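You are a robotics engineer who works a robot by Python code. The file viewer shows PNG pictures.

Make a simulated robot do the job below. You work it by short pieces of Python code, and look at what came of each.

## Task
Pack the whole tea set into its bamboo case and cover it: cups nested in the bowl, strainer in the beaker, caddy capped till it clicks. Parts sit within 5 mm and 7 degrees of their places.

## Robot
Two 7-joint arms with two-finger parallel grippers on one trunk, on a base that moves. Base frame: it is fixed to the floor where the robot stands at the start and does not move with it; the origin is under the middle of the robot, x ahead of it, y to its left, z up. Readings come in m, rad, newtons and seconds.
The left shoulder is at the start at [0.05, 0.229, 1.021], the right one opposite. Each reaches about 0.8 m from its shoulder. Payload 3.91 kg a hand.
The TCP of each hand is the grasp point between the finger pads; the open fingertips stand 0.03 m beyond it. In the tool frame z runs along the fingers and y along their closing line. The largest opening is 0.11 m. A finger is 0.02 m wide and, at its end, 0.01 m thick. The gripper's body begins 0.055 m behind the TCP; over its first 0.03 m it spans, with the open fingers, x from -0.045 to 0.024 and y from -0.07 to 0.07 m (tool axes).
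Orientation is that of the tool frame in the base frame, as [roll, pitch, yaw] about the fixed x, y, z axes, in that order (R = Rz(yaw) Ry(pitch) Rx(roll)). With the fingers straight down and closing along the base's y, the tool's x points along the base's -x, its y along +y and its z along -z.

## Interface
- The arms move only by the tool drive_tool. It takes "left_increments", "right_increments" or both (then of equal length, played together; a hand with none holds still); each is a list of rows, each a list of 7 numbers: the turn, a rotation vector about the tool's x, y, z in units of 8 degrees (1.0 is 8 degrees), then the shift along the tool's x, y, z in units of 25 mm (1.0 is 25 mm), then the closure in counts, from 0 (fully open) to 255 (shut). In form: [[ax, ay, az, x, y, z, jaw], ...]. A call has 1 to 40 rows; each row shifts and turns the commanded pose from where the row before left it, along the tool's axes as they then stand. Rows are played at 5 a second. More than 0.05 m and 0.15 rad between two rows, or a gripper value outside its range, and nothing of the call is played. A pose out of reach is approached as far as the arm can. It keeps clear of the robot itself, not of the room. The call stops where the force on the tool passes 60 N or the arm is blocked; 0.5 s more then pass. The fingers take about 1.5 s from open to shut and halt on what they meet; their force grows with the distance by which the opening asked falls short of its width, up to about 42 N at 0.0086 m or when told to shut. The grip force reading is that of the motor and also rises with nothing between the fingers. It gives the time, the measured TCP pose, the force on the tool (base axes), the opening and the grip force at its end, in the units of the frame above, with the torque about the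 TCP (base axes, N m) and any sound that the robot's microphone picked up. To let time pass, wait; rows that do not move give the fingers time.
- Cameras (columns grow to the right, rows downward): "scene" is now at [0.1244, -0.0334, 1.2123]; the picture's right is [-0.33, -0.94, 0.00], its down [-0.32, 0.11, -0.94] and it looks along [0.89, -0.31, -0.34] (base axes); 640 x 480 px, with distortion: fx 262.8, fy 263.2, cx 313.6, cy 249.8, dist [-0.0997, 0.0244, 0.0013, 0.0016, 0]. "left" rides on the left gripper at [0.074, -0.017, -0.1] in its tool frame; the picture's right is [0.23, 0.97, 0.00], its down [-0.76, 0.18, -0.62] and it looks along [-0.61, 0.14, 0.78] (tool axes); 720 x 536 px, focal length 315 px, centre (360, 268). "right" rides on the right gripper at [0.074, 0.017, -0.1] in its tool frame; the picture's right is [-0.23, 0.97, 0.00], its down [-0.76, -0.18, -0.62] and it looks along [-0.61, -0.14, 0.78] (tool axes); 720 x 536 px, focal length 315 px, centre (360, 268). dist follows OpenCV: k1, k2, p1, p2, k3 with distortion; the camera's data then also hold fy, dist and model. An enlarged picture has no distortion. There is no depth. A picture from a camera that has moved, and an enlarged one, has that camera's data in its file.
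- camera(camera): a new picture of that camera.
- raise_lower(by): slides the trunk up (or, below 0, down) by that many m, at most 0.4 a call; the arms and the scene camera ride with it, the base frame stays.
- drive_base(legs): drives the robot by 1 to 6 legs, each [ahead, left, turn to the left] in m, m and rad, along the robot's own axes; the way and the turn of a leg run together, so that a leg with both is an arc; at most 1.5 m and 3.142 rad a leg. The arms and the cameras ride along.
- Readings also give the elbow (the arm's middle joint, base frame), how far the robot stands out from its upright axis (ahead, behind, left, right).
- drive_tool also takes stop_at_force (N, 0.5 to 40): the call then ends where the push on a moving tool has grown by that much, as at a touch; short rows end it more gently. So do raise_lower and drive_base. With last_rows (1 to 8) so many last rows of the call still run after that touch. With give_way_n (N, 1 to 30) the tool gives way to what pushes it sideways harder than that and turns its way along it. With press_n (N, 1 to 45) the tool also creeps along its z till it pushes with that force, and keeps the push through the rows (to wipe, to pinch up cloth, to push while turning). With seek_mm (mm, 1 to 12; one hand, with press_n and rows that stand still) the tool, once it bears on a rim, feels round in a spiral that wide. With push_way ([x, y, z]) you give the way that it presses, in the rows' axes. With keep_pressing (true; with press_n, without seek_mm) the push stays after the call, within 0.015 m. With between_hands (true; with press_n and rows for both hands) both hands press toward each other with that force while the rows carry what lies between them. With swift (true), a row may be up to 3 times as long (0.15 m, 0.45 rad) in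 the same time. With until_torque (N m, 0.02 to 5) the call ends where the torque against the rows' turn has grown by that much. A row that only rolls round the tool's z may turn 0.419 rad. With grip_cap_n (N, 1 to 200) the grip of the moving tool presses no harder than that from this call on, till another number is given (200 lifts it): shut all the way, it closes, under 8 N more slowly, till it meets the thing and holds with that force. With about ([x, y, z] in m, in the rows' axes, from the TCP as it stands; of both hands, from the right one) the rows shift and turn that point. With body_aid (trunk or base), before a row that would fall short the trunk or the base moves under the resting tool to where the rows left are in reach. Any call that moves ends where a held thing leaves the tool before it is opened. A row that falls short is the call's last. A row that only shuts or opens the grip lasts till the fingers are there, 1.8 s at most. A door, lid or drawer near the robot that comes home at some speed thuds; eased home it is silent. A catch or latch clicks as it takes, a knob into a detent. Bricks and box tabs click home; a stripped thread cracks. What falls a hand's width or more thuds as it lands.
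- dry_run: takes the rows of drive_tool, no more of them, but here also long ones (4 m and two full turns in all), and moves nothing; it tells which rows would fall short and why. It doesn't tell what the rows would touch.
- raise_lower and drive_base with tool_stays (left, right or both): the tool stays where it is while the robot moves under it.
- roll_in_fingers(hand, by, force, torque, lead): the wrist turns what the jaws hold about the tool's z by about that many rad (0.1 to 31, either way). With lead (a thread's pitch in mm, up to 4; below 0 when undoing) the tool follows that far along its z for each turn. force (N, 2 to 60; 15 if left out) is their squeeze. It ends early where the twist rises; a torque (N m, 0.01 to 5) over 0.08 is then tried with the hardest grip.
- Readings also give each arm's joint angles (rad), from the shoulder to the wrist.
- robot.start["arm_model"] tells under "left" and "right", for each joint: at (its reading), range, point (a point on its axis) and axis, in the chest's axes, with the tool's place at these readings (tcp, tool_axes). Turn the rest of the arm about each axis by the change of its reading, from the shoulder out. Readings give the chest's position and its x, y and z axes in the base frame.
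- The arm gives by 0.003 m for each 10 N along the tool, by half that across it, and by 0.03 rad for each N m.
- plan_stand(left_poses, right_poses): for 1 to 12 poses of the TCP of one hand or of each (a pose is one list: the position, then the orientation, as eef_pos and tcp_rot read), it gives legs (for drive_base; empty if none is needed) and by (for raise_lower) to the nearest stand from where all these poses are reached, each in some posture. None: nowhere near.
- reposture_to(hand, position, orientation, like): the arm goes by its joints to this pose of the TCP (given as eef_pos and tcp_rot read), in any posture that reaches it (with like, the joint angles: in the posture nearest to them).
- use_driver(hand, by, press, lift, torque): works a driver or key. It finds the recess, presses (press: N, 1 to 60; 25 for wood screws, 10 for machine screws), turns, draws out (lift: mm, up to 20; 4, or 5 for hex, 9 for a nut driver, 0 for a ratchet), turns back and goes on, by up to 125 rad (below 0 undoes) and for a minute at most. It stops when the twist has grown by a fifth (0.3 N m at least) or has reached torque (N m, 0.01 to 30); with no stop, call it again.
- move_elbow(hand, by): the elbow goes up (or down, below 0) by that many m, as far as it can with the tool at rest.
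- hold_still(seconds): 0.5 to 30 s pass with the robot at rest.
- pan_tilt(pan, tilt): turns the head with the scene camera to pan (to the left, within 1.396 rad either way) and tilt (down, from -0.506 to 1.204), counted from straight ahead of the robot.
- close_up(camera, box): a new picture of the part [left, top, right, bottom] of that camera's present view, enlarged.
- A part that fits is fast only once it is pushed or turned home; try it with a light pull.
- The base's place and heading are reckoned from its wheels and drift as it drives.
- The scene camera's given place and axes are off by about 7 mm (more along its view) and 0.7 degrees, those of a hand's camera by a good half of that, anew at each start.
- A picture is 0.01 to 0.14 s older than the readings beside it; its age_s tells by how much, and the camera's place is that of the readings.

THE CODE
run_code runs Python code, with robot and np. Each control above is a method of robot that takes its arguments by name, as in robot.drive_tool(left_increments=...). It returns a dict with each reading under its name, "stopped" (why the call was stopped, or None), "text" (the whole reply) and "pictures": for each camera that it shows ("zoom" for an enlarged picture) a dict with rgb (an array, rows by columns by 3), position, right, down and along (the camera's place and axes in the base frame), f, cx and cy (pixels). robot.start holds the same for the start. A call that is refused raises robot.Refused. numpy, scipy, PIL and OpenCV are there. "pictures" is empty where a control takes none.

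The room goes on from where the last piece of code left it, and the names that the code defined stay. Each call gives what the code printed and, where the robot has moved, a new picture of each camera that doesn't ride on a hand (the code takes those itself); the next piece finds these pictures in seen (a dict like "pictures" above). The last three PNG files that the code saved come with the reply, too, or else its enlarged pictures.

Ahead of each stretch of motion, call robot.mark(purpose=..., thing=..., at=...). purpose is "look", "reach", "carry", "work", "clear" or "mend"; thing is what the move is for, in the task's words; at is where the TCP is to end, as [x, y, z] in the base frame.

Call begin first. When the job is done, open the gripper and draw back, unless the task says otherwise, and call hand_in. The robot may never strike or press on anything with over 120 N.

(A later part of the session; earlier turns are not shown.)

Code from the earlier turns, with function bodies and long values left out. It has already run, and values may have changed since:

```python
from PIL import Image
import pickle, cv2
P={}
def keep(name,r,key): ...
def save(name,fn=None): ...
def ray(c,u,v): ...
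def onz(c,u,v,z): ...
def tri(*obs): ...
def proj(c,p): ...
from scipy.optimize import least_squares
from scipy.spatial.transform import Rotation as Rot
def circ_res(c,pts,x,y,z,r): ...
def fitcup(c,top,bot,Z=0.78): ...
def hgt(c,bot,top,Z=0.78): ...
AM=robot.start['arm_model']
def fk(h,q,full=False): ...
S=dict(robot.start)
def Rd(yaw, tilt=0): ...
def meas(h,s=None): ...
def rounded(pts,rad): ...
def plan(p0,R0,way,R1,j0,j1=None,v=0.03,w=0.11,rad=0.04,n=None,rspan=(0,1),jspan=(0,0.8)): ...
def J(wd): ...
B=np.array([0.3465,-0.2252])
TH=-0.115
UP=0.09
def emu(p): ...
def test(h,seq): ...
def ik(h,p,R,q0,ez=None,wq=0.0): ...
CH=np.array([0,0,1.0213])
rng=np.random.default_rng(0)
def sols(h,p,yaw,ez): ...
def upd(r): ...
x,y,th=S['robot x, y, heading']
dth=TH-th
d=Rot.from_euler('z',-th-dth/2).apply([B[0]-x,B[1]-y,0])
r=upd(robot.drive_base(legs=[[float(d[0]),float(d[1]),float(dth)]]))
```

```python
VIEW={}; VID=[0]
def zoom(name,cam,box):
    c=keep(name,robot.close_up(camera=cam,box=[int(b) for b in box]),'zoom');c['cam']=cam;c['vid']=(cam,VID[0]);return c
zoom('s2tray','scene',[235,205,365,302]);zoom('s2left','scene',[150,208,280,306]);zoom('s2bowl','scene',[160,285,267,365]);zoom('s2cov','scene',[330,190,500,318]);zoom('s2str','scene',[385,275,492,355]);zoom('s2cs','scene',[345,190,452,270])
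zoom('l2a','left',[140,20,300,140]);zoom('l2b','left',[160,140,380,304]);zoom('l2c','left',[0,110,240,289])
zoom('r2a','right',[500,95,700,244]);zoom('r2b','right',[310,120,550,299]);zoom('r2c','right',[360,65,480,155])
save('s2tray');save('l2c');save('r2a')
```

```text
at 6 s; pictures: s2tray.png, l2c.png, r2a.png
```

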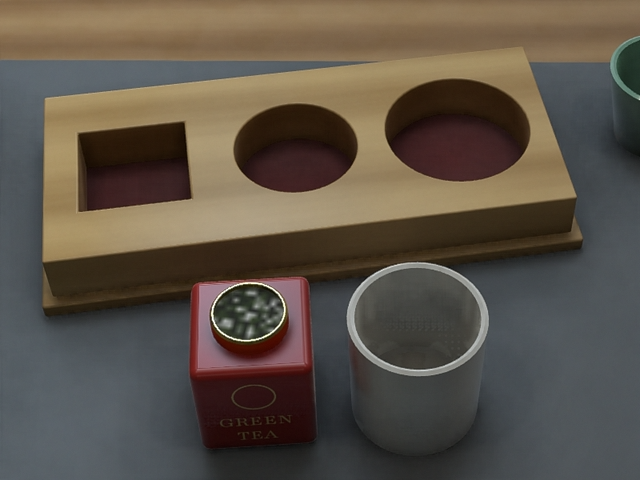

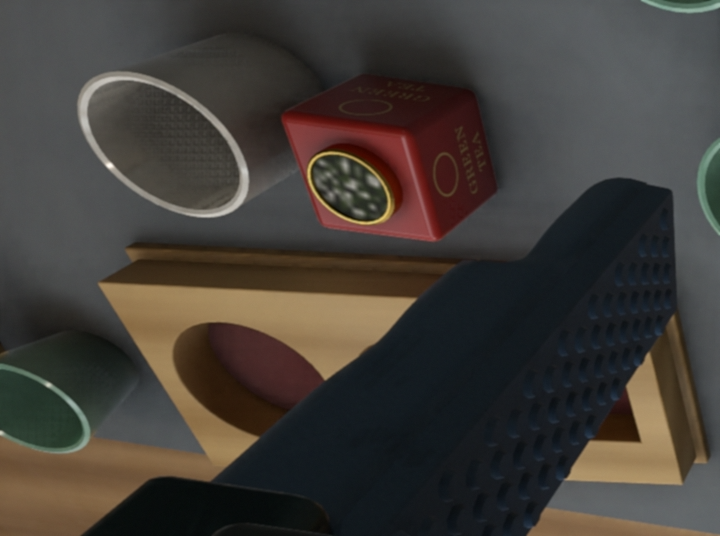

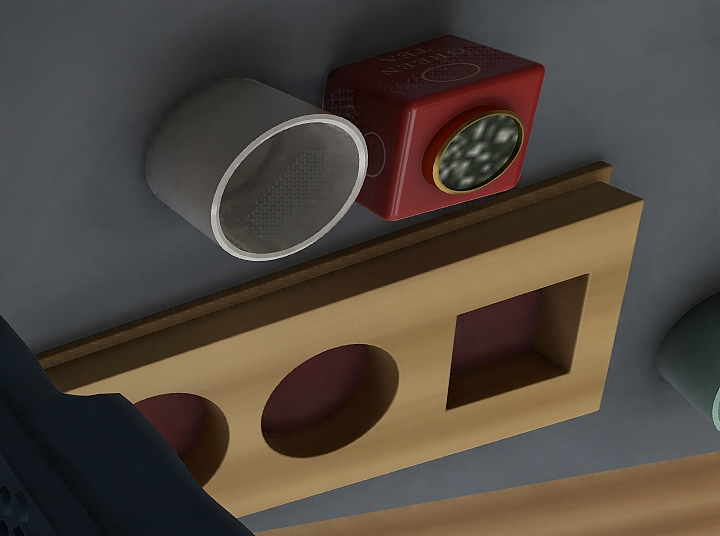

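```python
save('s2left');save('s2bowl');save('s2cov')
```

```text
at 6 s; pictures: s2left.png, s2bowl.png, s2cov.png
```

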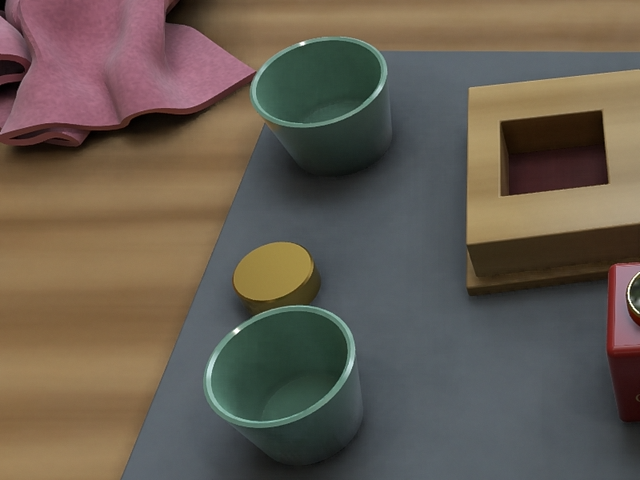

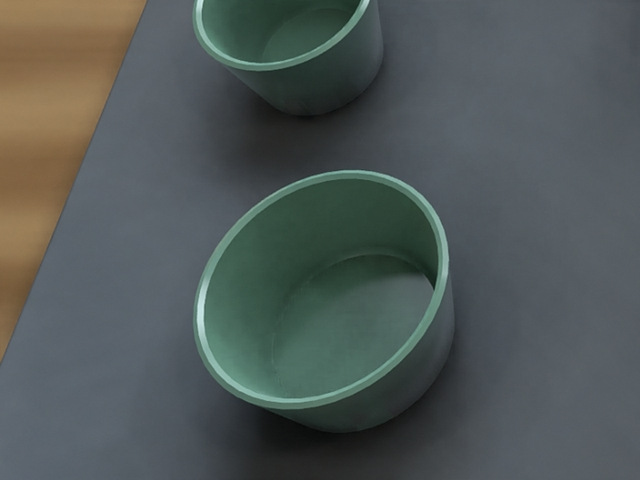

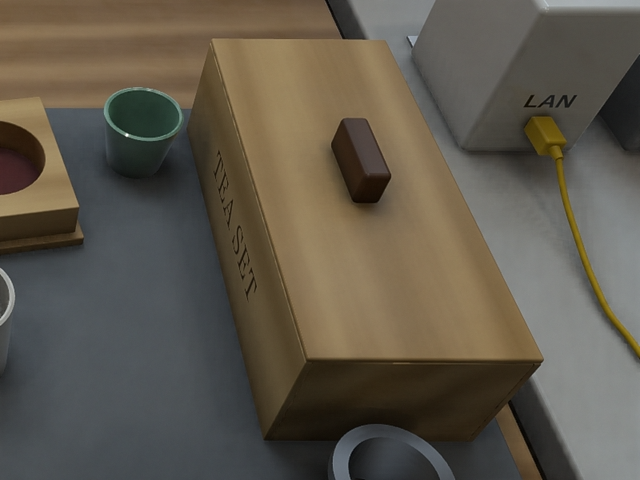

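```python
save('l2a');save('l2b');save('r2b')
```

```text
at 6 s; pictures: l2a.png, l2b.png, r2b.png
```

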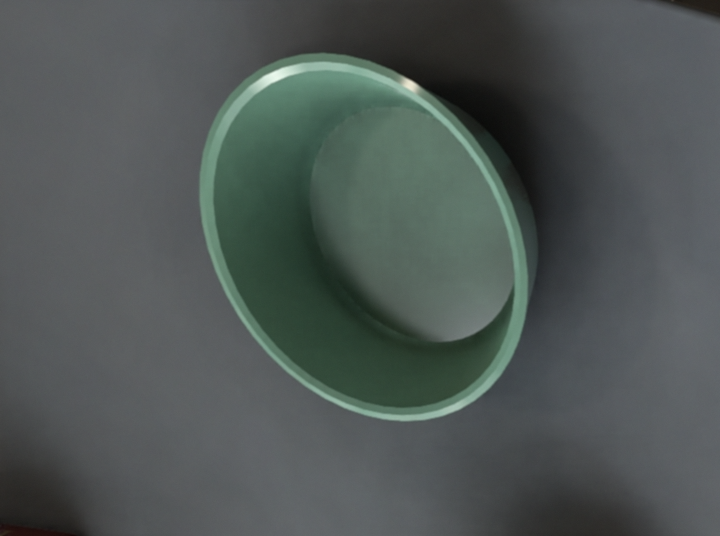

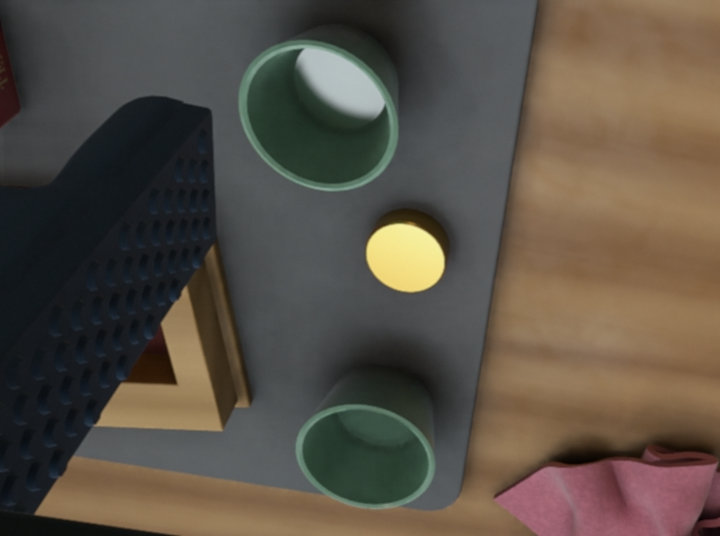

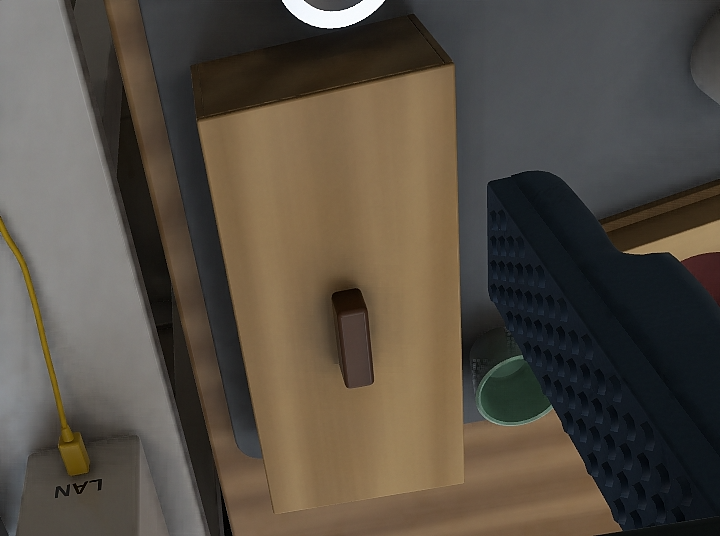

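```python
from scipy.ndimage import map_coordinates, gaussian_filter
from PIL import ImageDraw
M=dict(Z=0.78,tx=.9,ty=-.2385,ta=0.055,tW=.109,tL=.244,tH=.033,fW=.12,fL=.255,fH=.006,p1=.081,p1x=0,p1w=.052,p2=.004,p2x=0,p2r=.031,p3=-.075,p3x=0,p3r=.036,pH=.008,
 cx=.815,cy=-.51,ca=-.108,cL=.255,cW=.117,cH=.083)
for n,v in dict(bowl=(.663,-.079,.045,.037,.029),cupL=(.95,-.04,.044,.034,.026),cupM=(.773,-.05,.044,.03,.023),cupS=(.927,-.423,.044,.027,.019),beaker=(.771,-.278,.062,.029,.027),cap=(.85,-.025,.012,.018,.018),neck=(.78,-.21,.064,.015,.015),strainer=(.65,-.479,.046,.03,.022)).items():
    for k,x in zip('xyhrb',v): M[n+'_'+k]=x
PRI={}
for cam,(sp,sr) in dict(scene=(.007,.012),left=(.004,.007),right=(.004,.007)).items():
    for i in range(6): M[f'{cam}{i}']=0.;PRI[f'{cam}{i}']=(0,sp if i<3 else sr)
for k in ['p1x','p2x','p3x']: PRI[k]=(0,.0003)
def ccam(c,m=None):
    m=m or M;c=P[c] if isinstance(c,str) else c
    v=np.array([m[f"{c['cam']}{i}"]+m.get(f"v{c['vid']}{i}",0) for i in range(6)])
    A=np.stack([c['right'],c['down'],c['along']],1);A2=A@Rot.from_rotvec(v[3:]).as_matrix()
    o={k:c[k] for k in('f','cx','cy','fy','dist') if k in c}
    o.update(position=c['position']+A@v[:3],right=A2[:,0],down=A2[:,1],along=A2[:,2]);return o
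def T(m,a,b,h): c,s=np.cos(m['ta']),np.sin(m['ta']);return np.array([m['tx']+a*c-b*s,m['ty']+a*s+b*c,m['Z']+h])
def Cv(m,a,b,h): c,s=np.cos(m['ca']),np.sin(m['ca']);return np.array([m['cx']+a*c-b*s,m['cy']+a*s+b*c,m['Z']+h])
SG=dict(N=-1,F=1,L=1,R=-1)
def corner(m,o,k):
    a,b=SG[k[0]],SG[k[1]]
    if o=='tray': return T(m,a*m['tW']/2,b*m['tL']/2,m['tH'])
    if o=='fl': return T(m,a*m['fW']/2,b*m['fL']/2,m['fH'])
    if o=='flb': return T(m,a*m['fW']/2,b*m['fL']/2,0)
    if o=='sq': return T(m,m['p1x']+a*m['p1w']/2,m['p1']+b*m['p1w']/2,m['tH'])
    if o=='sqb': return T(m,m['p1x']+a*m['p1w']/2,m['p1']+b*m['p1w']/2,m['pH'])
    if o=='cov': return Cv(m,a*m['cL']/2,b*m['cW']/2,m['cH'])
    if o=='covb': return Cv(m,a*m['cL']/2,b*m['cW']/2,0)
EX={}
def feat(m,n):
    if n in EX: return EX[n](m)
    o,k=n.split('.')
    if o in('p2','p3'): return 'c',T(m,m[o+'x'],m[o],m['tH'] if k=='top' else m['pH']),m[o+'r']
    if k=='top': return 'c',np.array([m[o+'_x'],m[o+'_y'],m['Z']+m[o+'_h']]),m[o+'_r']
    if k=='bot': return 'c',np.array([m[o+'_x'],m[o+'_y'],m['Z']]),m[o+'_b']
    if len(k)==2: return 'p',corner(m,o,k),None
    e=dict(N=('NL','NR'),F=('FL','FR'),L=('NL','FL'),R=('NR','FR'))[k]
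    return 's',corner(m,o,e[0]),corner(m,o,e[1])
def cpts(ctr,r,t): return ctr+r*np.stack([np.cos(t),np.sin(t),0*t],1)
def resid(c,F,uv):
    k,a,b=F;uv=np.atleast_2d(uv).astype(float)
    if k=='p': return (proj(c,a)-uv).ravel()
    if k=='s':
        p,q=proj(c,np.array([a,b]));d=(q-p)/np.linalg.norm(q-p);return (uv-p)@[-d[1],d[0]]
    def g(uv):
        d=c['along']+((uv[:,:1]-c['cx'])*c['right']+(uv[:,1:]-c['cy'])*c['down'])/c['f']
        X=c['position']+d*((a[2]-c['position'][2])/d[:,2:]);return np.hypot(X[:,0]-a[0],X[:,1]-a[1])-b
    g0=g(uv);return g0/np.hypot(g(uv+[1,0])-g0,g(uv+[0,1])-g0)
OBS={}
def snap(img,uv,nrm,win=3,thr=4):
    im=gaussian_filter(P[img]['rgb'].astype(float),(.8,.8,0));s=np.arange(-win,win+.01,.25);out=[];H,W=im.shape[:2]
    for p,n in zip(uv,nrm):
        if not(win+1<p[0]<W-win-2 and win+1<p[1]<H-win-2): continue
        f=lambda o: np.stack([map_coordinates(im[...,k],[p[1]+(s+o)*n[1],p[0]+(s+o)*n[0]],order=1) for k in range(3)],1)
        g=np.linalg.norm(f(.6)-f(-.6),axis=1);i=g.argmax()
        if 0<i<len(s)-1 and g[i]>thr: out.append(p+n*s[i])
    return np.array(out).reshape(-1,2)
def obs(img,n,uv,sig=None):
    uv=np.atleast_2d(np.array(uv,float))
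    if len(uv)==0: print('none',img,n);return
    OBS[img,n]=(uv,sig or max(1.0,P[img]['f']/1500)*max(1,np.sqrt(len(uv)/8)))
    for i in range(6):
        k=f"v{P[img]['vid']}{i}"
        if k not in M: M[k]=0.;PRI[k]=(0,.0005 if i<3 else .0012)
def solve(free=None,only=None,verbose=True):
    items=[(k,v) for k,v in OBS.items() if only is None or only(k)]
    keys=free or list(M);x0=np.array([M[k] for k in keys],float)
    mu=np.array([PRI.get(k,(M[k],.05))[0] for k in keys]);sd=np.array([PRI.get(k,(0,.05))[1] for k in keys])
    def f(x):
        m=dict(M);m.update(zip(keys,x));cs={};r=[(x-mu)/sd]
        for (img,n),(uv,sg) in items:
            if img not in cs: cs[img]=ccam(img,m)
            r.append(resid(cs[img],feat(m,n),uv)/sg)
        return np.concatenate(r)
    s=least_squares(f,x0,loss='soft_l1',f_scale=1.5,x_scale=.001,max_nfev=30);M.update(zip(keys,map(float,s.x)))
    global SD;SD=dict(zip(keys,np.sqrt(np.diag(np.linalg.pinv(s.jac.T@s.jac)))))
    if verbose: print('worst',sorted([(round(float(np.sqrt(np.mean(resid(ccam(i),feat(M,n),uv)**2))),1),i,n) for (i,n),(uv,sg) in items])[::-1][:6])
def show(pre=None):
    print(', '.join(f"{k}={M[k]*1000:.1f}({SD.get(k,0)*1000:.1f})" for k in M if not k.startswith('v(') and (pre is None or k.startswith(tuple(pre)))))
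def curve(img,n,N=48):
    k,a,b=feat(M,n);c=ccam(img)
    if k=='c': t=np.linspace(0,2*np.pi,N,endpoint=False);uv=proj(c,cpts(a,b,t));d=proj(c,cpts(a,b,t+.01))-uv
    else: t=np.linspace(.06,.94,N//3)[:,None];uv=proj(c,a+(b-a)*t);d=proj(c,a+(b-a)*(t+.01))-uv
    d/=np.linalg.norm(d,axis=1)[:,None];return uv,np.stack([-d[:,1],d[:,0]],1)
def overlay(img,names=(),fn=None,pts=()):
    im=Image.fromarray(P[img]['rgb']).convert('RGB');d=ImageDraw.Draw(im)
    for n in list(names)+[n for i,n in OBS if i==img]:
        F=feat(M,n)
        uv=proj(ccam(img),F[1]) if F[0]=='p' else curve(img,n,150)[0]
        for u,v in uv: d.point((round(u),round(v)),fill=(255,255,0))
    for (i,n),(uv,_) in OBS.items():
        if i==img:
            for u,v in uv: d.ellipse([u-1,v-1,u+1,v+1],outline=(255,0,0))
    for p in pts:
        u,v=proj(ccam(img),p)[0];d.ellipse([u-1.5,v-1.5,u+1.5,v+1.5],outline=(0,255,255))
    im.save(fn or img+'_o.png')
def ell(img,n,pts,win=3):
    (x,y),(a,b),an=cv2.fitEllipse(np.array(pts,np.float32));t=np.linspace(0,2*np.pi,40,endpoint=False);R2=Rot.from_euler('z',an,degrees=True).as_matrix()[:2,:2]
    uv=np.stack([a/2*np.cos(t),b/2*np.sin(t)],1)@R2.T+[x,y];nn=np.stack([b*np.cos(t),a*np.sin(t)],1)@R2.T;nn/=np.linalg.norm(nn,axis=1)[:,None]
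    obs(img,n,snap(img,uv,nn,win))
for img,dd in {'s2tray':{'tray.NL':(42,261),'tray.FL':(45,97),'tray.FR':(523,47),'tray.NR':(577,197),'sq.FL':(78,133),'sq.FR':(186,121),'sq.NR':(192,199),'sq.NL':(78,212),'flb.NL':(45,316),'flb.NR':(581,248),'fl.NL':(42,307),'fl.NR':(583,239),'sqb.FL':(86,168)},
 'l2c':{'tray.NR':(99,283),'tray.FL':(682,484),'sq.FL':(641,442),'fl.FL':(707,462),'fl.NR':(124,249)},
 'r2a':{'tray.NL':(644,200),'tray.FL':(599,410),'sq.NL':(590,273),'sq.FL':(571,373),'sq.FR':(446,410),'sq.NR':(456,315),'fl.NL':(612,166),'flb.NL':(602,161)},
 's2cov':{'cov.FL':(212,39),'cov.FR':(386,40),'cov.NR':(544,361),'cov.NL':(306,359),'covb.NL':(264,439),'covb.NR':(471,441),'tray.FR':(40,97),'tray.NR':(79,206)},
 'r2b':{'cov.NL':(455,64),'cov.NR':(196,120),'cov.FR':(274,514),'cov.FL':(464,483),'covb.NL':(414,14),'covb.NR':(191,66)},
 'l2b':{'tray.FL':(222,431),'sq.FL':(177,385)}}.items():
    for n,uv in dd.items(): obs(img,n,uv,1.2)
ell('s2tray','p2.top',[(234,150),(357,145),(295,103),(296,192),(252,117),(340,177),(338,114),(252,180)])
ell('s2tray','p3.top',[(385,128),(530,132),(453,78),(462,181),(405,92),(510,167),(505,92),(409,166)])
ell('s2tray','beaker.top',[(347,318),(489,320),(415,262),(420,376),(367,279),(469,359),(466,279),(369,359)])
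ell('s2tray','neck.top',[(209,313),(289,312),(249,282),(248,343),(221,291),(277,334),(277,291),(220,334)],2)
ell('l2c','beaker.top',[(79,110),(249,182),(120,71),(205,217),(190,95),(125,185),(230,136),(92,148)])
ell('l2c','neck.top',[(306,173),(395,202),(332,150),(369,225),(372,165),(328,209)],2)
ell('r2a','beaker.top',[(211,218),(368,158),(322,114),(255,261),(250,143),(325,235),(222,181),(357,197)])
ell('r2a','neck.top',[(433,173),(525,131),(502,110),(456,194),(459,128),(499,175)],2)
ell('r2a','p2.top',[(261,421),(399,380),(357,344),(303,458),(295,367),(365,434)])
ell('s2left','cupL.top',[(250,93),(388,70),(332,36),(304,127),(278,53),(362,108)])
ell('s2left','cupM.top',[(204,382),(356,350),(297,305),(262,428),(233,329),(327,403)])
ell('s2left','cap.top',[(233,278),(314,265),(281,241),(266,301),(248,253),(299,289)])
ell('s2bowl','bowl.top',[(193,320),(450,258),(355,170),(290,409),(245,210),(398,367),(425,198),(220,382)])
ell('s2cov','cupS.top',[(104,109),(183,118),(138,87),(149,141),(168,95),(118,132)],2)
ell('l2a','bowl.top',[(199,195),(528,283),(320,53),(408,421),(235,88),(495,385),(455,115),(270,357)])
ell('l2b','cupM.top',[(239,101),(398,127),(305,40),(333,191),(366,66),(270,165)])
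ell('l2b','cupL.top',[(296,449),(435,463),(354,404),(377,508),(408,420),(322,491)])
ell('l2b','cap.top',[(366,253),(445,261),(401,222),(410,292),(431,233),(379,281)])
obs('s2bowl','bowl.bot',[(320,430),(345,432),(380,424),(415,401),(440,370)],2)
obs('s2left','cupM.bot',[(280,461),(300,465),(325,460),(350,441),(361,422)],2);obs('s2left','cupL.bot',[(308,171),(330,175),(355,171),(378,159),(390,143)],2)
obs('s2left','cap.bot',[(320,284),(314,296),(306,304)],2);obs('l2b','cap.bot',[(390,212),(408,208),(430,215),(446,233)],2)
obs('s2tray','beaker.bot',[(360,430),(382,449),(415,457),(450,446),(472,424)],2);obs('r2a','beaker.bot',[(146,165),(156,130),(185,97),(228,79)],2)
obs('s2cov','cupS.bot',[(114,169),(125,176),(140,178),(156,172)],2)
obs('s2tray','p3.bot',[(400,133),(425,118),(455,114),(490,122),(515,142)],2)
import time;t=time.time();solve();show();print(time.time()-t)
overlay('s2tray');overlay('l2b');overlay('r2a')
```

```text
worst [(1.5, 's2tray', 'neck.top'), (1.0, 's2tray', 'beaker.bot'), (1.0, 's2cov', 'covb.NL'), (1.0, 'r2a', 'beaker.bot'), (0.9, 's2left', 'cupM.top'), (0.9, 's2left', 'cupL.top')]
Z=771.4(5.9), tx=917.0(4.8), ty=-239.5(3.4), ta=59.2(5.1), tW=108.1(1.2), tL=247.5(2.5), tH=32.8(0.7), fW=117.7(1.4), fL=257.9(2.7), fH=6.5(0.6), p1=81.4(0.9), p1x=-0.1(0.2), p1w=52.6(0.6), p2=3.0(0.3), p2x=-0.0(0.2), p2r=30.2(0.3), p3=-77.3(0.9), p3x=0.1(0.2), p3r=36.0(0.4), pH=7.4(0.9), cx=834.3(4.4), cy=-517.2(4.1), ca=-111.5(5.1), cL=257.6(2.9), cW=118.8(1.3), cH=83.3(1.2), bowl_x=677.6(3.2), bowl_y=-78.1(3.4), bowl_h=44.8(1.3), bowl_r=37.8(0.4), bowl_b=29.8(0.6), cupL_x=963.2(5.2), cupL_y=-39.0(4.1), cupL_h=45.2(1.0), cupL_r=34.2(0.4), cupL_b=25.6(0.9), cupM_x=786.6(3.8), cupM_y=-48.6(3.7), cupM_h=44.9(1.1), cupM_r=30.8(0.3), cupM_b=22.8(0.7), cupS_x=943.6(6.6), cupS_y=-425.0(4.2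), cupS_h=42.5(4.0), cupS_r=27.2(0.5), cupS_b=20.9(3.7), beaker_x=785.9(3.7), beaker_y=-279.6(3.1), beaker_h=62.1(0.9), beaker_r=28.9(0.3), beaker_b=27.6(0.5), cap_x=864.7(4.4), cap_y=-22.4(4.0), cap_h=13.2(1.0), cap_r=18.1(0.2), cap_b=18.7(0.6), neck_x=793.8(3.8), neck_y=-211.8(3.1), neck_h=63.9(1.0), neck_r=15.5(0.2), neck_b=15.0(50.0), strainer_x=650.0(50.0), strainer_y=-479.0(50.0), strainer_h=46.0(50.0), strainer_r=30.0(50.0), strainer_b=22.0(50.0), scene0=-8.7(3.1), scene1=1.7(3.0), scene2=4.1(3.1), scene3=-3.8(2.8), scene4=5.4(4.0), scene5=-3.5(3.9), left0=-2.0(4.0), left1=-1.1(3.1), left2=1.2(3.2), left3=4.3(3.1), left4=8.1(4.4), left5=8.9(4.2), right0=-0.7(3.8), right1=0.7(3.1), right2=-3.9(3.3), right3=2.1(3.0), right4=3.6(3.9), right5=-2.6(4.1)
4.040250301361084
at 6 s; pictures: s2tray_o.png, l2b_o.png, r2a_o.png
```

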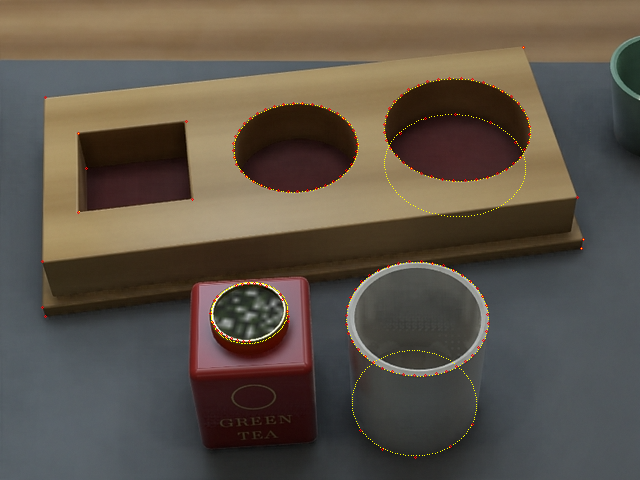

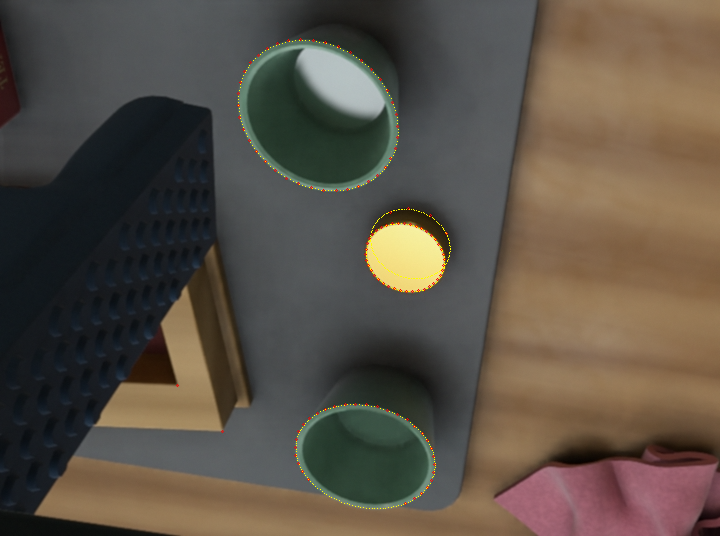

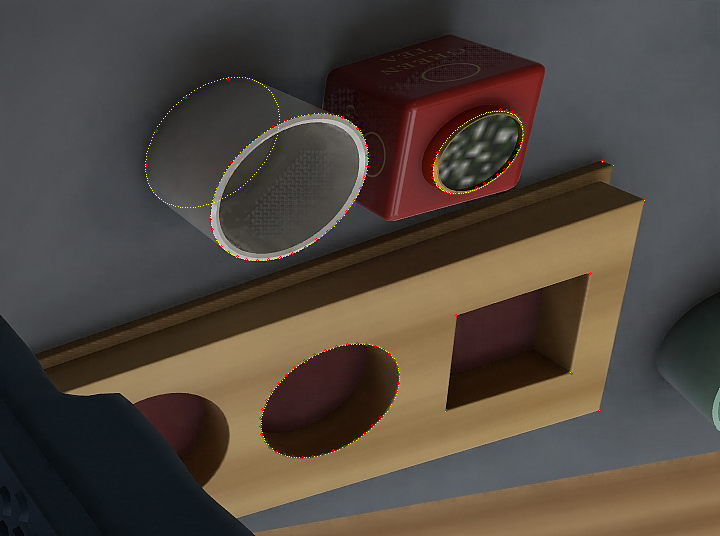

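```python
def tool(h,pt,s=None):
    p,R=meas(h,s);return p+R.apply(pt)
def bright(n,g=0.55,pts=()):
    im=Image.fromarray((255*(P[n]['rgb']/255.)**g).astype(np.uint8));d=ImageDraw.Draw(im)
    for p in pts:
        u,v=proj(ccam(n),p)[0];d.ellipse([u-1.5,v-1.5,u+1.5,v+1.5],outline=(255,0,0))
    im.save(n+'_b.png')
S2=dict(S)
zoom('l2f1','left',[150,155,270,245]);zoom('l2f2','left',[420,205,540,295]);zoom('r2f1','right',[170,215,290,305]);zoom('r2f2','right',[440,165,560,255]);zoom('s2f','scene',[0,170,107,250])
fp=lambda h:[tool(h,[x,y,z]) for x in(-.01,.01) for y in(-.055,.055) for z in(.03,.02,.01)]+[tool(h,[x,y,.03]) for x in(-.01,.01) for y in(-.065,.065)]
bright('l2f1',pts=fp('left'));bright('l2f2',pts=fp('left'));bright('s2f',pts=fp('left'))
```

```text
at 6 s; pictures: l2f1_b.png, l2f2_b.png, s2f_b.png
```

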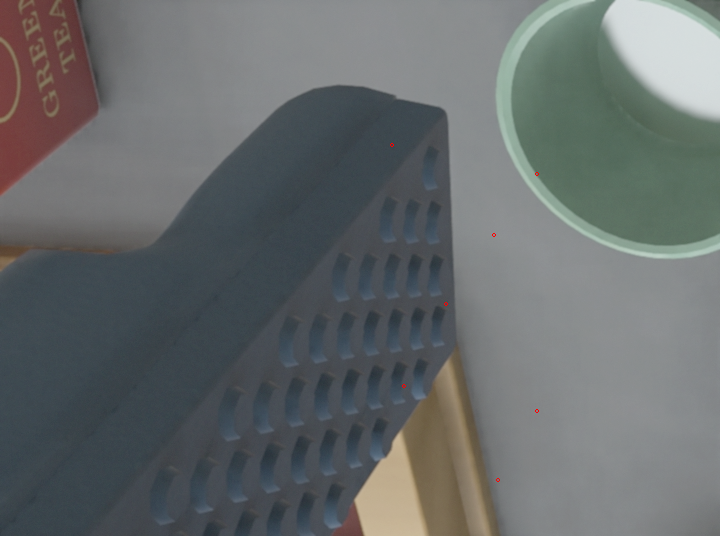

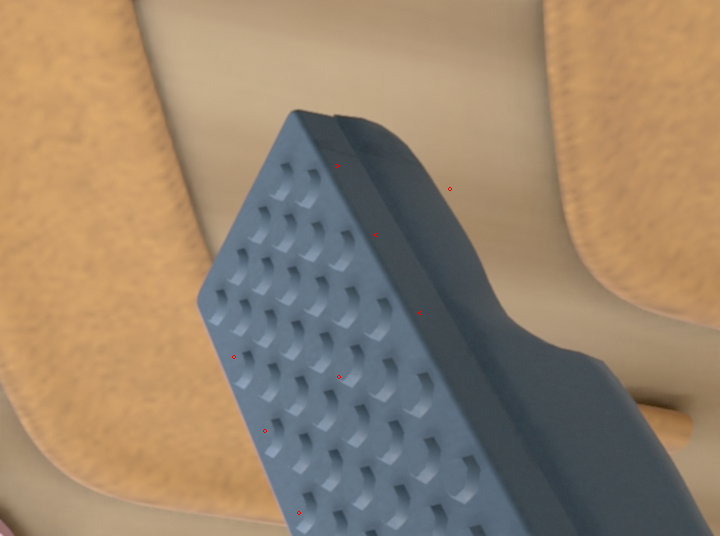

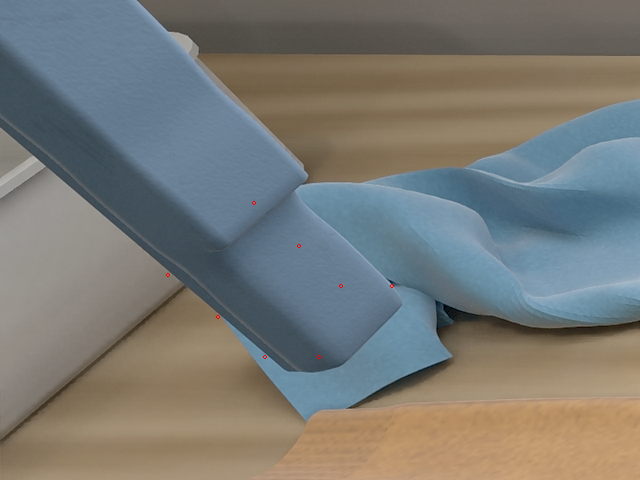

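```python
bright('r2f1',pts=fp('right'));bright('r2f2',pts=fp('right'));save('s2str')
```

```text
at 6 s; pictures: r2f1_b.png, r2f2_b.png, s2str.png
```

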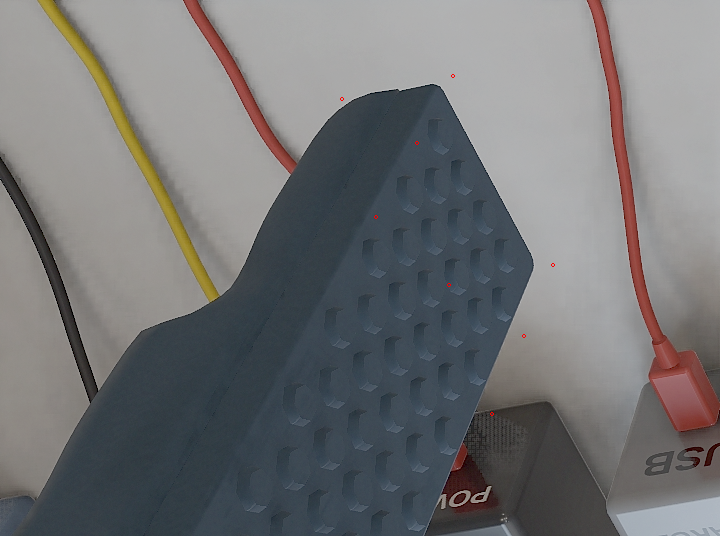

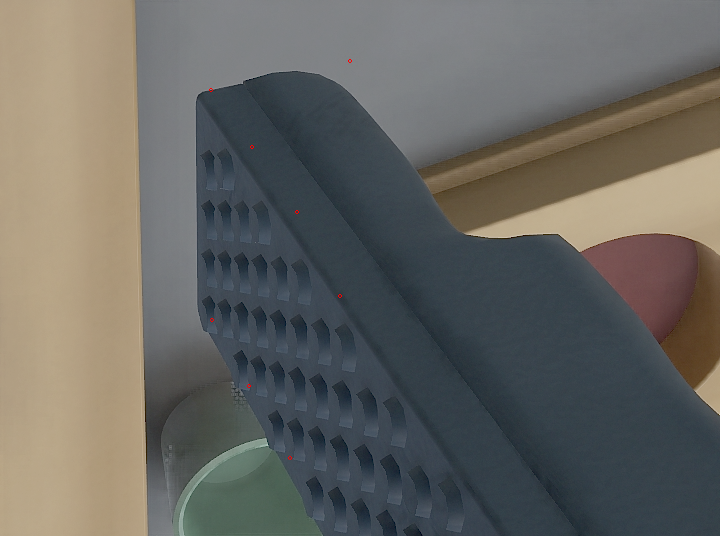

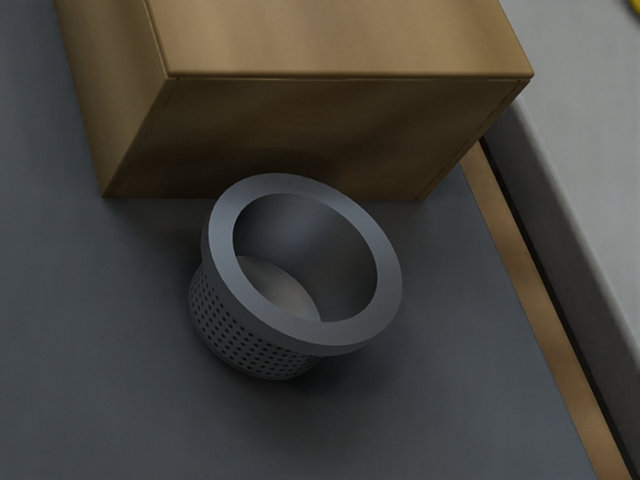

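```python
M.update(gx=.01,gy=.055,gz=.03);PRI.update(gx=(.01,.0005),gy=(.055,.0003),gz=(.03,.001))
def vtool(img,h,s,pt,m):  # tool point, carried with the picture's own pose noise
    c=P[img];v=np.array([m.get(f"v{c['vid']}{i}",0) for i in range(6)]);A=np.stack([c['right'],c['down'],c['along']],1)
    q=tool(h,pt,s)-c['position'];return c['position']+A@v[:3]+Rot.from_rotvec(A@v[3:]).apply(q)
for img,h,sy,a,b,e in [('l2f1','left',-1,(447,108),(457,343),(332,535)),('l2f2','left',1,(293,107),(196,301),(290,535)),('r2f1','right',-1,(438,82),(535,265),(426,535)),('r2f2','right',1,(196,93),(198,322),(324,535))]:
    EX[img+'a']=lambda m,img=img,h=h,sy=sy:('p',vtool(img,h,S2,[m['gx'],sy*m['gy'],m['gz']],m),None)
    EX[img+'b']=lambda m,img=img,h=h,sy=sy:('p',vtool(img,h,S2,[-m['gx'],sy*m['gy'],m['gz']],m),None)
    obs(img,img+'a',a,2);obs(img,img+'b',b,2.5)
ell('s2str','strainer.top',[(208,232),(403,283),(273,173),(335,346),(345,196),(250,313),(228,188),(385,328)],2)
obs('s2str','strainer.bot',[(245,375),(272,381),(300,376)],2)
solve();show();save('r2c');save('s2cs')
```

```text
worst [(4.0, 'r2f2', 'r2f2b'), (2.7, 'l2f1', 'l2f1b'), (1.5, 's2tray', 'neck.top'), (1.0, 's2tray', 'beaker.bot'), (1.0, 's2cov', 'covb.NL'), (1.0, 'r2f1', 'r2f1a')]
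Z=767.1(2.5), tx=922.5(1.8), ty=-237.4(0.8), ta=55.3(2.0), tW=109.0(0.6), tL=249.5(0.8), tH=33.1(0.6), fW=118.6(0.8), fL=259.9(0.9), fH=6.6(0.6), p1=82.1(0.3), p1x=-0.1(0.2), p1w=53.0(0.3), p2=3.1(0.3), p2x=0.0(0.2), p2r=30.5(0.2), p3=-77.9(0.4), p3x=0.1(0.2), p3r=36.3(0.2), pH=7.6(0.9), cx=838.3(1.7), cy=-517.0(0.9), ca=-115.3(2.2), cL=259.9(1.3), cW=119.7(0.6), cH=83.9(0.8), bowl_x=682.0(1.0), bowl_y=-73.8(0.7), bowl_h=45.0(1.2), bowl_r=38.1(0.1), bowl_b=30.1(0.5), cupL_x=969.9(1.9), cupL_y=-35.4(0.9), cupL_h=45.6(0.9), cupL_r=34.5(0.2), cupL_b=25.7(0.9), cupM_x=792.0(1.2), cupM_y=-44.5(0.8), cupM_h=45.2(1.0), cupM_r=31.1(0.1), cupM_b=23.0(0.7), cupS_x=948.7(4.8), cupS_y=-424.5(2.0), cupS_h=42.7(4.1), cupS_r=27.5(0.4), cupS_b=21.1(3.8), beaker_x=790.2(1.3), beaker_y=-277.4(0.6), beaker_h=62.6(0.7), beaker_r=29.1(0.1), beaker_b=27.7(0.4), cap_x=870.8(1.6), cap_y=-18.3(0.9), cap_h=13.3(1.0), cap_r=18.3(0.2), cap_b=18.9(0.6), neck_x=798.5(1.3), neck_y=-209.1(0.6), neck_h=64.4(0.7), neck_r=15.6(0.1), neck_b=15.0(50.0), strainer_x=665.9(1.5), strainer_y=-481.0(1.7), strainer_h=46.1(2.3), strainer_r=30.2(0.2), strainer_b=23.3(1.1), scene0=-12.6(1.4), scene1=0.9(1.5), scene2=5.6(1.4), scene3=-3.5(2.7), scene4=7.5(2.4), scene5=-0.5(1.8), left0=3.0(0.5), left1=3.3(0.7), left2=4.9(1.1), left3=5.1(2.9), left4=5.8(3.0), left5=12.7(1.4), right0=0.9(0.4), right1=0.3(0.7), right2=-3.6(1.1), right3=0.5(2.7), right4=1.3(2.2), right5=-0.6(1.5), gx=9.6(0.1), gy=55.0(0.3), gz=30.0(1.0)
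at 6 s; pictures: r2c.png, s2cs.png
```

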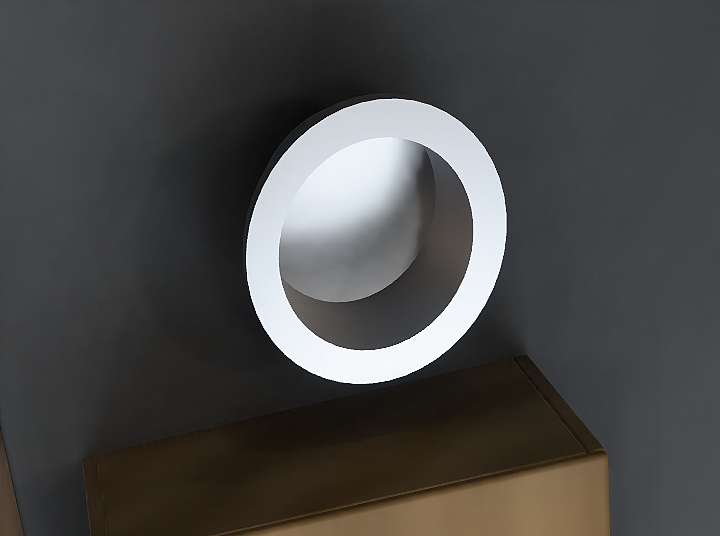

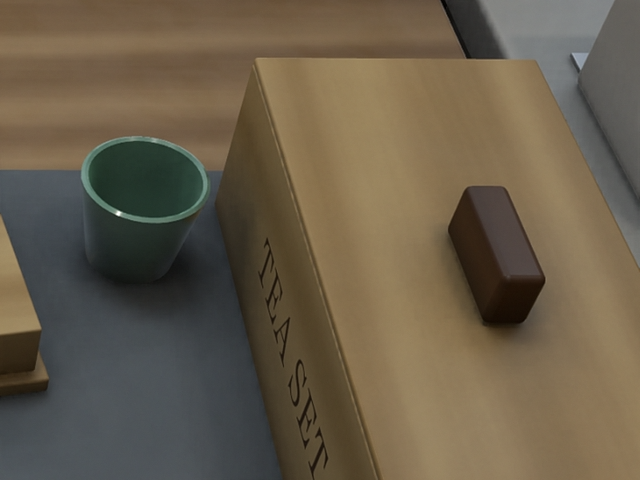

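```python
ell('r2c','strainer.top',[(246,262),(507,220),(392,98),(362,384),(295,142),(470,130),(460,340),(280,350)])
ell('s2cs','cupS.top',[(80,172),(210,187),(135,136),(153,223),(185,150),(103,208)])
obs('s2cs','cupS.bot',[(98,272),(115,280),(140,283),(160,278)],2)
obs('l2c','cupS.top',[(0,364),(40,376),(70,397),(91,433),(80,448),(55,453),(20,445)],1.5)
obs('r2b','cupS.top',[(476,398),(484,374),(505,359),(485,417),(507,425),(535,419)],1.5)
for o in['bowl','cupM','cupL']:
    M[o+'_fh']=.005;M[o+'_fr']=M[o+'_b']-.002
    EX[o+'.floor']=lambda m,o=o:('c',np.array([m[o+'_x'],m[o+'_y'],m['Z']+m[o+'_fh']]),m[o+'_fr'])
obs('l2a','bowl.floor',[(310,200),(318,158),(345,119),(390,106),(320,250),(355,300),(400,332),(445,342),(485,327),(510,293)],2)
obs('s2bowl','bowl.floor',[(274,350),(288,305),(320,272),(370,254),(410,263),(432,285)],2)
obs('l2b','cupM.floor',[(295,68),(302,50),(305,98),(330,122),(360,128)],2)
obs('s2left','cupM.floor',[(262,416),(272,392),(295,375),(320,371)],2)
obs('l2b','cupL.floor',[(339,415),(355,437),(385,447),(412,438)],2)
obs('s2left','cupL.floor',[(300,118),(320,104),(345,99)],2)
solve();show(['Z','bowl','cup','str'])
def tr(*o): return tri(*[(ccam(a),u,v) for a,u,v in o])
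print('knob',tr(('s2cs',466,186),('r2b',375,384)),tr(('s2cs',503,186),('r2b',347,389)),tr(('s2cs',501,278),('r2b',368,308)),tr(('s2cs',546,278),('r2b',337,313)))
print('caddy',tr(('s2tray',190,375),('l2c',412,130),('r2a',546,63)),tr(('s2tray',315,369),('l2c',280,114),('r2a',407,104)),tr(('s2tray',191,282),('l2c',438,242),('r2a',518,186)),tr(('s2tray',309,276),('l2c',322,227),('r2a',389,222)))
print('flange',hgt(ccam('s2str'),(335,346),(330,356),M['Z']+M['strainer_h']))
print('beaker in',np.hypot(*(onz(ccam('s2tray'),354,318,M['Z']+M['beaker_h'])[:2]-[M['beaker_x'],M['beaker_y']])))
```

```text
worst [(3.8, 'r2f2', 'r2f2b'), (2.9, 'l2b', 'cupM.floor'), (2.7, 'l2f1', 'l2f1b'), (1.6, 's2left', 'cupM.floor'), (1.5, 's2tray', 'neck.top'), (1.1, 's2left', 'cupL.floor')]
Z=767.2(2.2), bowl_x=681.9(1.0), bowl_y=-73.7(0.7), bowl_h=45.1(1.1), bowl_r=38.1(0.1), bowl_b=30.1(0.5), cupL_x=969.7(1.7), cupL_y=-35.4(0.8), cupL_h=45.5(0.9), cupL_r=34.5(0.2), cupL_b=25.8(0.9), cupM_x=791.9(1.1), cupM_y=-44.4(0.7), cupM_h=45.2(1.0), cupM_r=31.1(0.1), cupM_b=23.0(0.7), cupS_x=945.3(1.8), cupS_y=-423.5(0.9), cupS_h=45.3(0.8), cupS_r=27.4(0.2), cupS_b=19.1(0.9), strainer_x=665.0(1.0), strainer_y=-480.0(0.7), strainer_h=47.8(0.9), strainer_r=30.1(0.1), strainer_b=22.7(0.5), bowl_fh=6.3(1.2), bowl_fr=26.5(0.2), cupM_fh=9.0(1.8), cupM_fr=19.1(0.6), cupL_fh=11.9(1.9), cupL_fr=21.0(1.2)
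knob (array([ 0.862 , -0.5116,  0.8756]), [0.0003, 0.0003]) (array([ 0.862 , -0.5266,  0.8738]), [0.0, 0.0]) (array([ 0.8151, -0.5058,  0.8749]), [0.0004, 0.0004]) (array([ 0.8132, -0.5214,  0.8749]), [0.0007, 0.0007])
caddy (array([ 0.7754, -0.1835,  0.822 ]), [0.001, 0.0006, 0.0004]) (array([ 0.7736, -0.2329,  0.8227]), [0.001, 0.0006, 0.0007]) (array([ 0.8227, -0.1853,  0.8239]), [0.0004, 0.0003, 0.0003]) (array([ 0.8216, -0.2338,  0.8231]), [0.0011, 0.0006, 0.0007])
flange (array([ 0.6348, -0.4768,  0.815 ]), array([ 0.634 , -0.4772,  0.8089]))
beaker in 0.02590829786026479
at 6 s; pictures: none, as the robot has not moved
```

```python
def tochest(p,R):
    A=np.array(S['chest axes']);return A@(np.array(p)-S['chest position']),Rot.from_matrix(A)*R
tgt=[M['bowl_x'],M['bowl_y'],0.895]
q,e,el=ik('left',*tochest(tgt,Rd(0)),np.array([1.39,.98,-1.39,2.42,-1.61,1.67,-1.59]),-0.04);print(q,e,el)
assert e<2e-3
robot.mark(purpose='reach',thing='bowl',at=[M['bowl_x'],M['bowl_y'],0.83])
r=upd(robot.reposture_to(hand='left',position=tgt,orientation=[np.pi,0,np.pi],like=[float(x) for x in q]));print(r['text'])
VID[0]+=1
def full(name,cam):
    c=keep(name,robot.camera(camera=cam),cam);c['cam']=cam;c['vid']=(cam,VID[0]);return c
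full('l3','left');overlay('l3',['bowl.top','bowl.floor','cupM.top','beaker.top','neck.top'])
```

```text
[ 1.3346  1.0053 -1.4275  2.4101 -1.6969  1.6268 -1.6426] 8.907055837778797e-12 [ 0.2284  0.4802 -0.04  ]
time_s: 9.6
left_eef_pos: [0.6818, -0.0747, 0.8951]
left_tcp_rot: [-3.14, 0.001, -3.139]
left_contact_force: [0.1, -0.5, 0.9]
left_ft_torque: [-0.01, 0.01, 0.05]
left_gripper_width: 0.1101
left_grasp_force: 0.0
left_joint angles: [1.293, 1.002, -1.381, 2.407, -1.703, 1.648, -1.646]
left_elbow: [0.6369, 0.2255, 1.0632]
right_eef_pos: [0.6181, -0.5578, 1.1919]
right_tcp_rot: [3.14, -0.001, 3.035]
right_contact_force: [0.0, 0.1, -0.9]
right_ft_torque: [-0.03, 0.05, -0.01]
right_gripper_width: 0.11
right_grasp_force: 0.1
right_joint angles: [-0.014, 2.154, 0.682, 1.976, -0.749, 1.829, -2.405]
right_elbow: [0.375, -0.718, 1.2916]
trunk travel left (down, up): [-0.331, 0.172]
robot x, y, heading: [0.3659, -0.2288, -0.106]
stands out: [0.349, 0.295, 0.542, 0.555]
chest position: [0.3616, -0.2292, 1.111]
chest axes: [[0.9943, -0.1066, 0.0], [0.1066, 0.9943, 0.0], [0.0, 0.0, 1.0]]
head pan, tilt: [0.002, 0.848]
at 10 s; pictures: scene, l3_o.png
```

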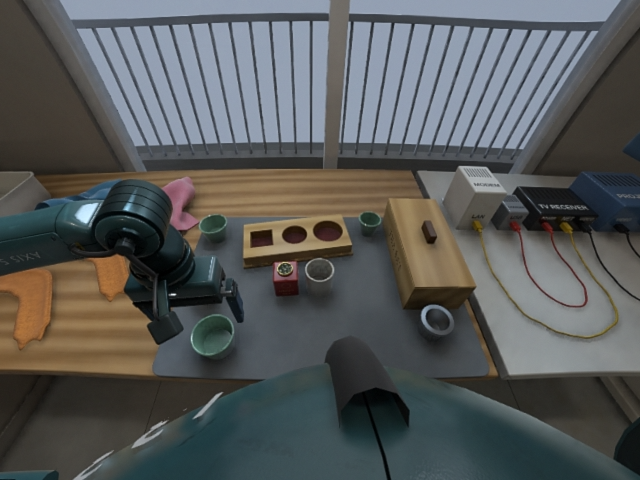

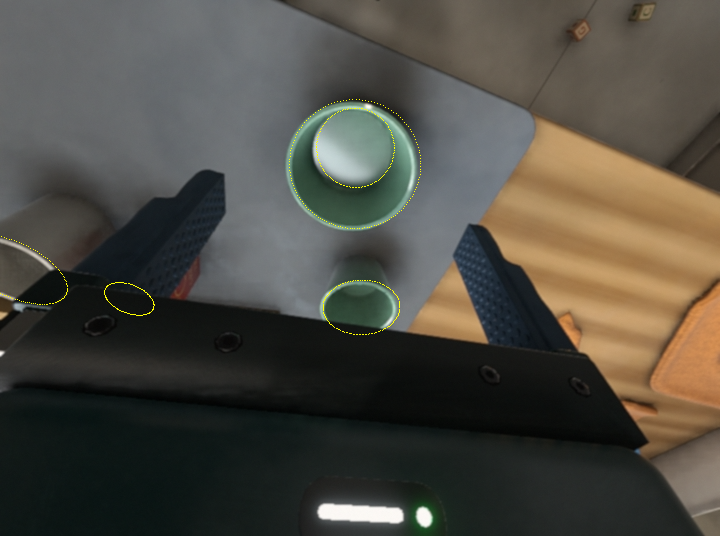

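```python
def zfeat(name,fullname,names,pad=1.25):
    uv=np.vstack([curve(fullname,n)[0] for n in names]);c=(uv.min(0)+uv.max(0))/2;w,h=(uv.max(0)-uv.min(0))*pad
    H,W=P[fullname]['rgb'].shape[:2];w=min(W,max(w,h*W/H,W/6));h=w*H/W
    x=np.clip(c[0]-w/2,0,W-w);y=np.clip(c[1]-h/2,0,H-h)
    return zoom(name,P[fullname]['cam'],[x,y,x+w,y+h])
zfeat('l3a','l3',['bowl.top']);zoom('l3b','left',[290,240,430,344]);zoom('l3c','left',[0,180,200,329])
overlay('l3a',['bowl.top','bowl.floor']);overlay('l3b',['cupM.top','cupM.floor','cupM.bot']);overlay('l3c',['beaker.top','beaker.bot'])
```

```text
at 10 s; pictures: l3a_o.png, l3b_o.png, l3c_o.png
```

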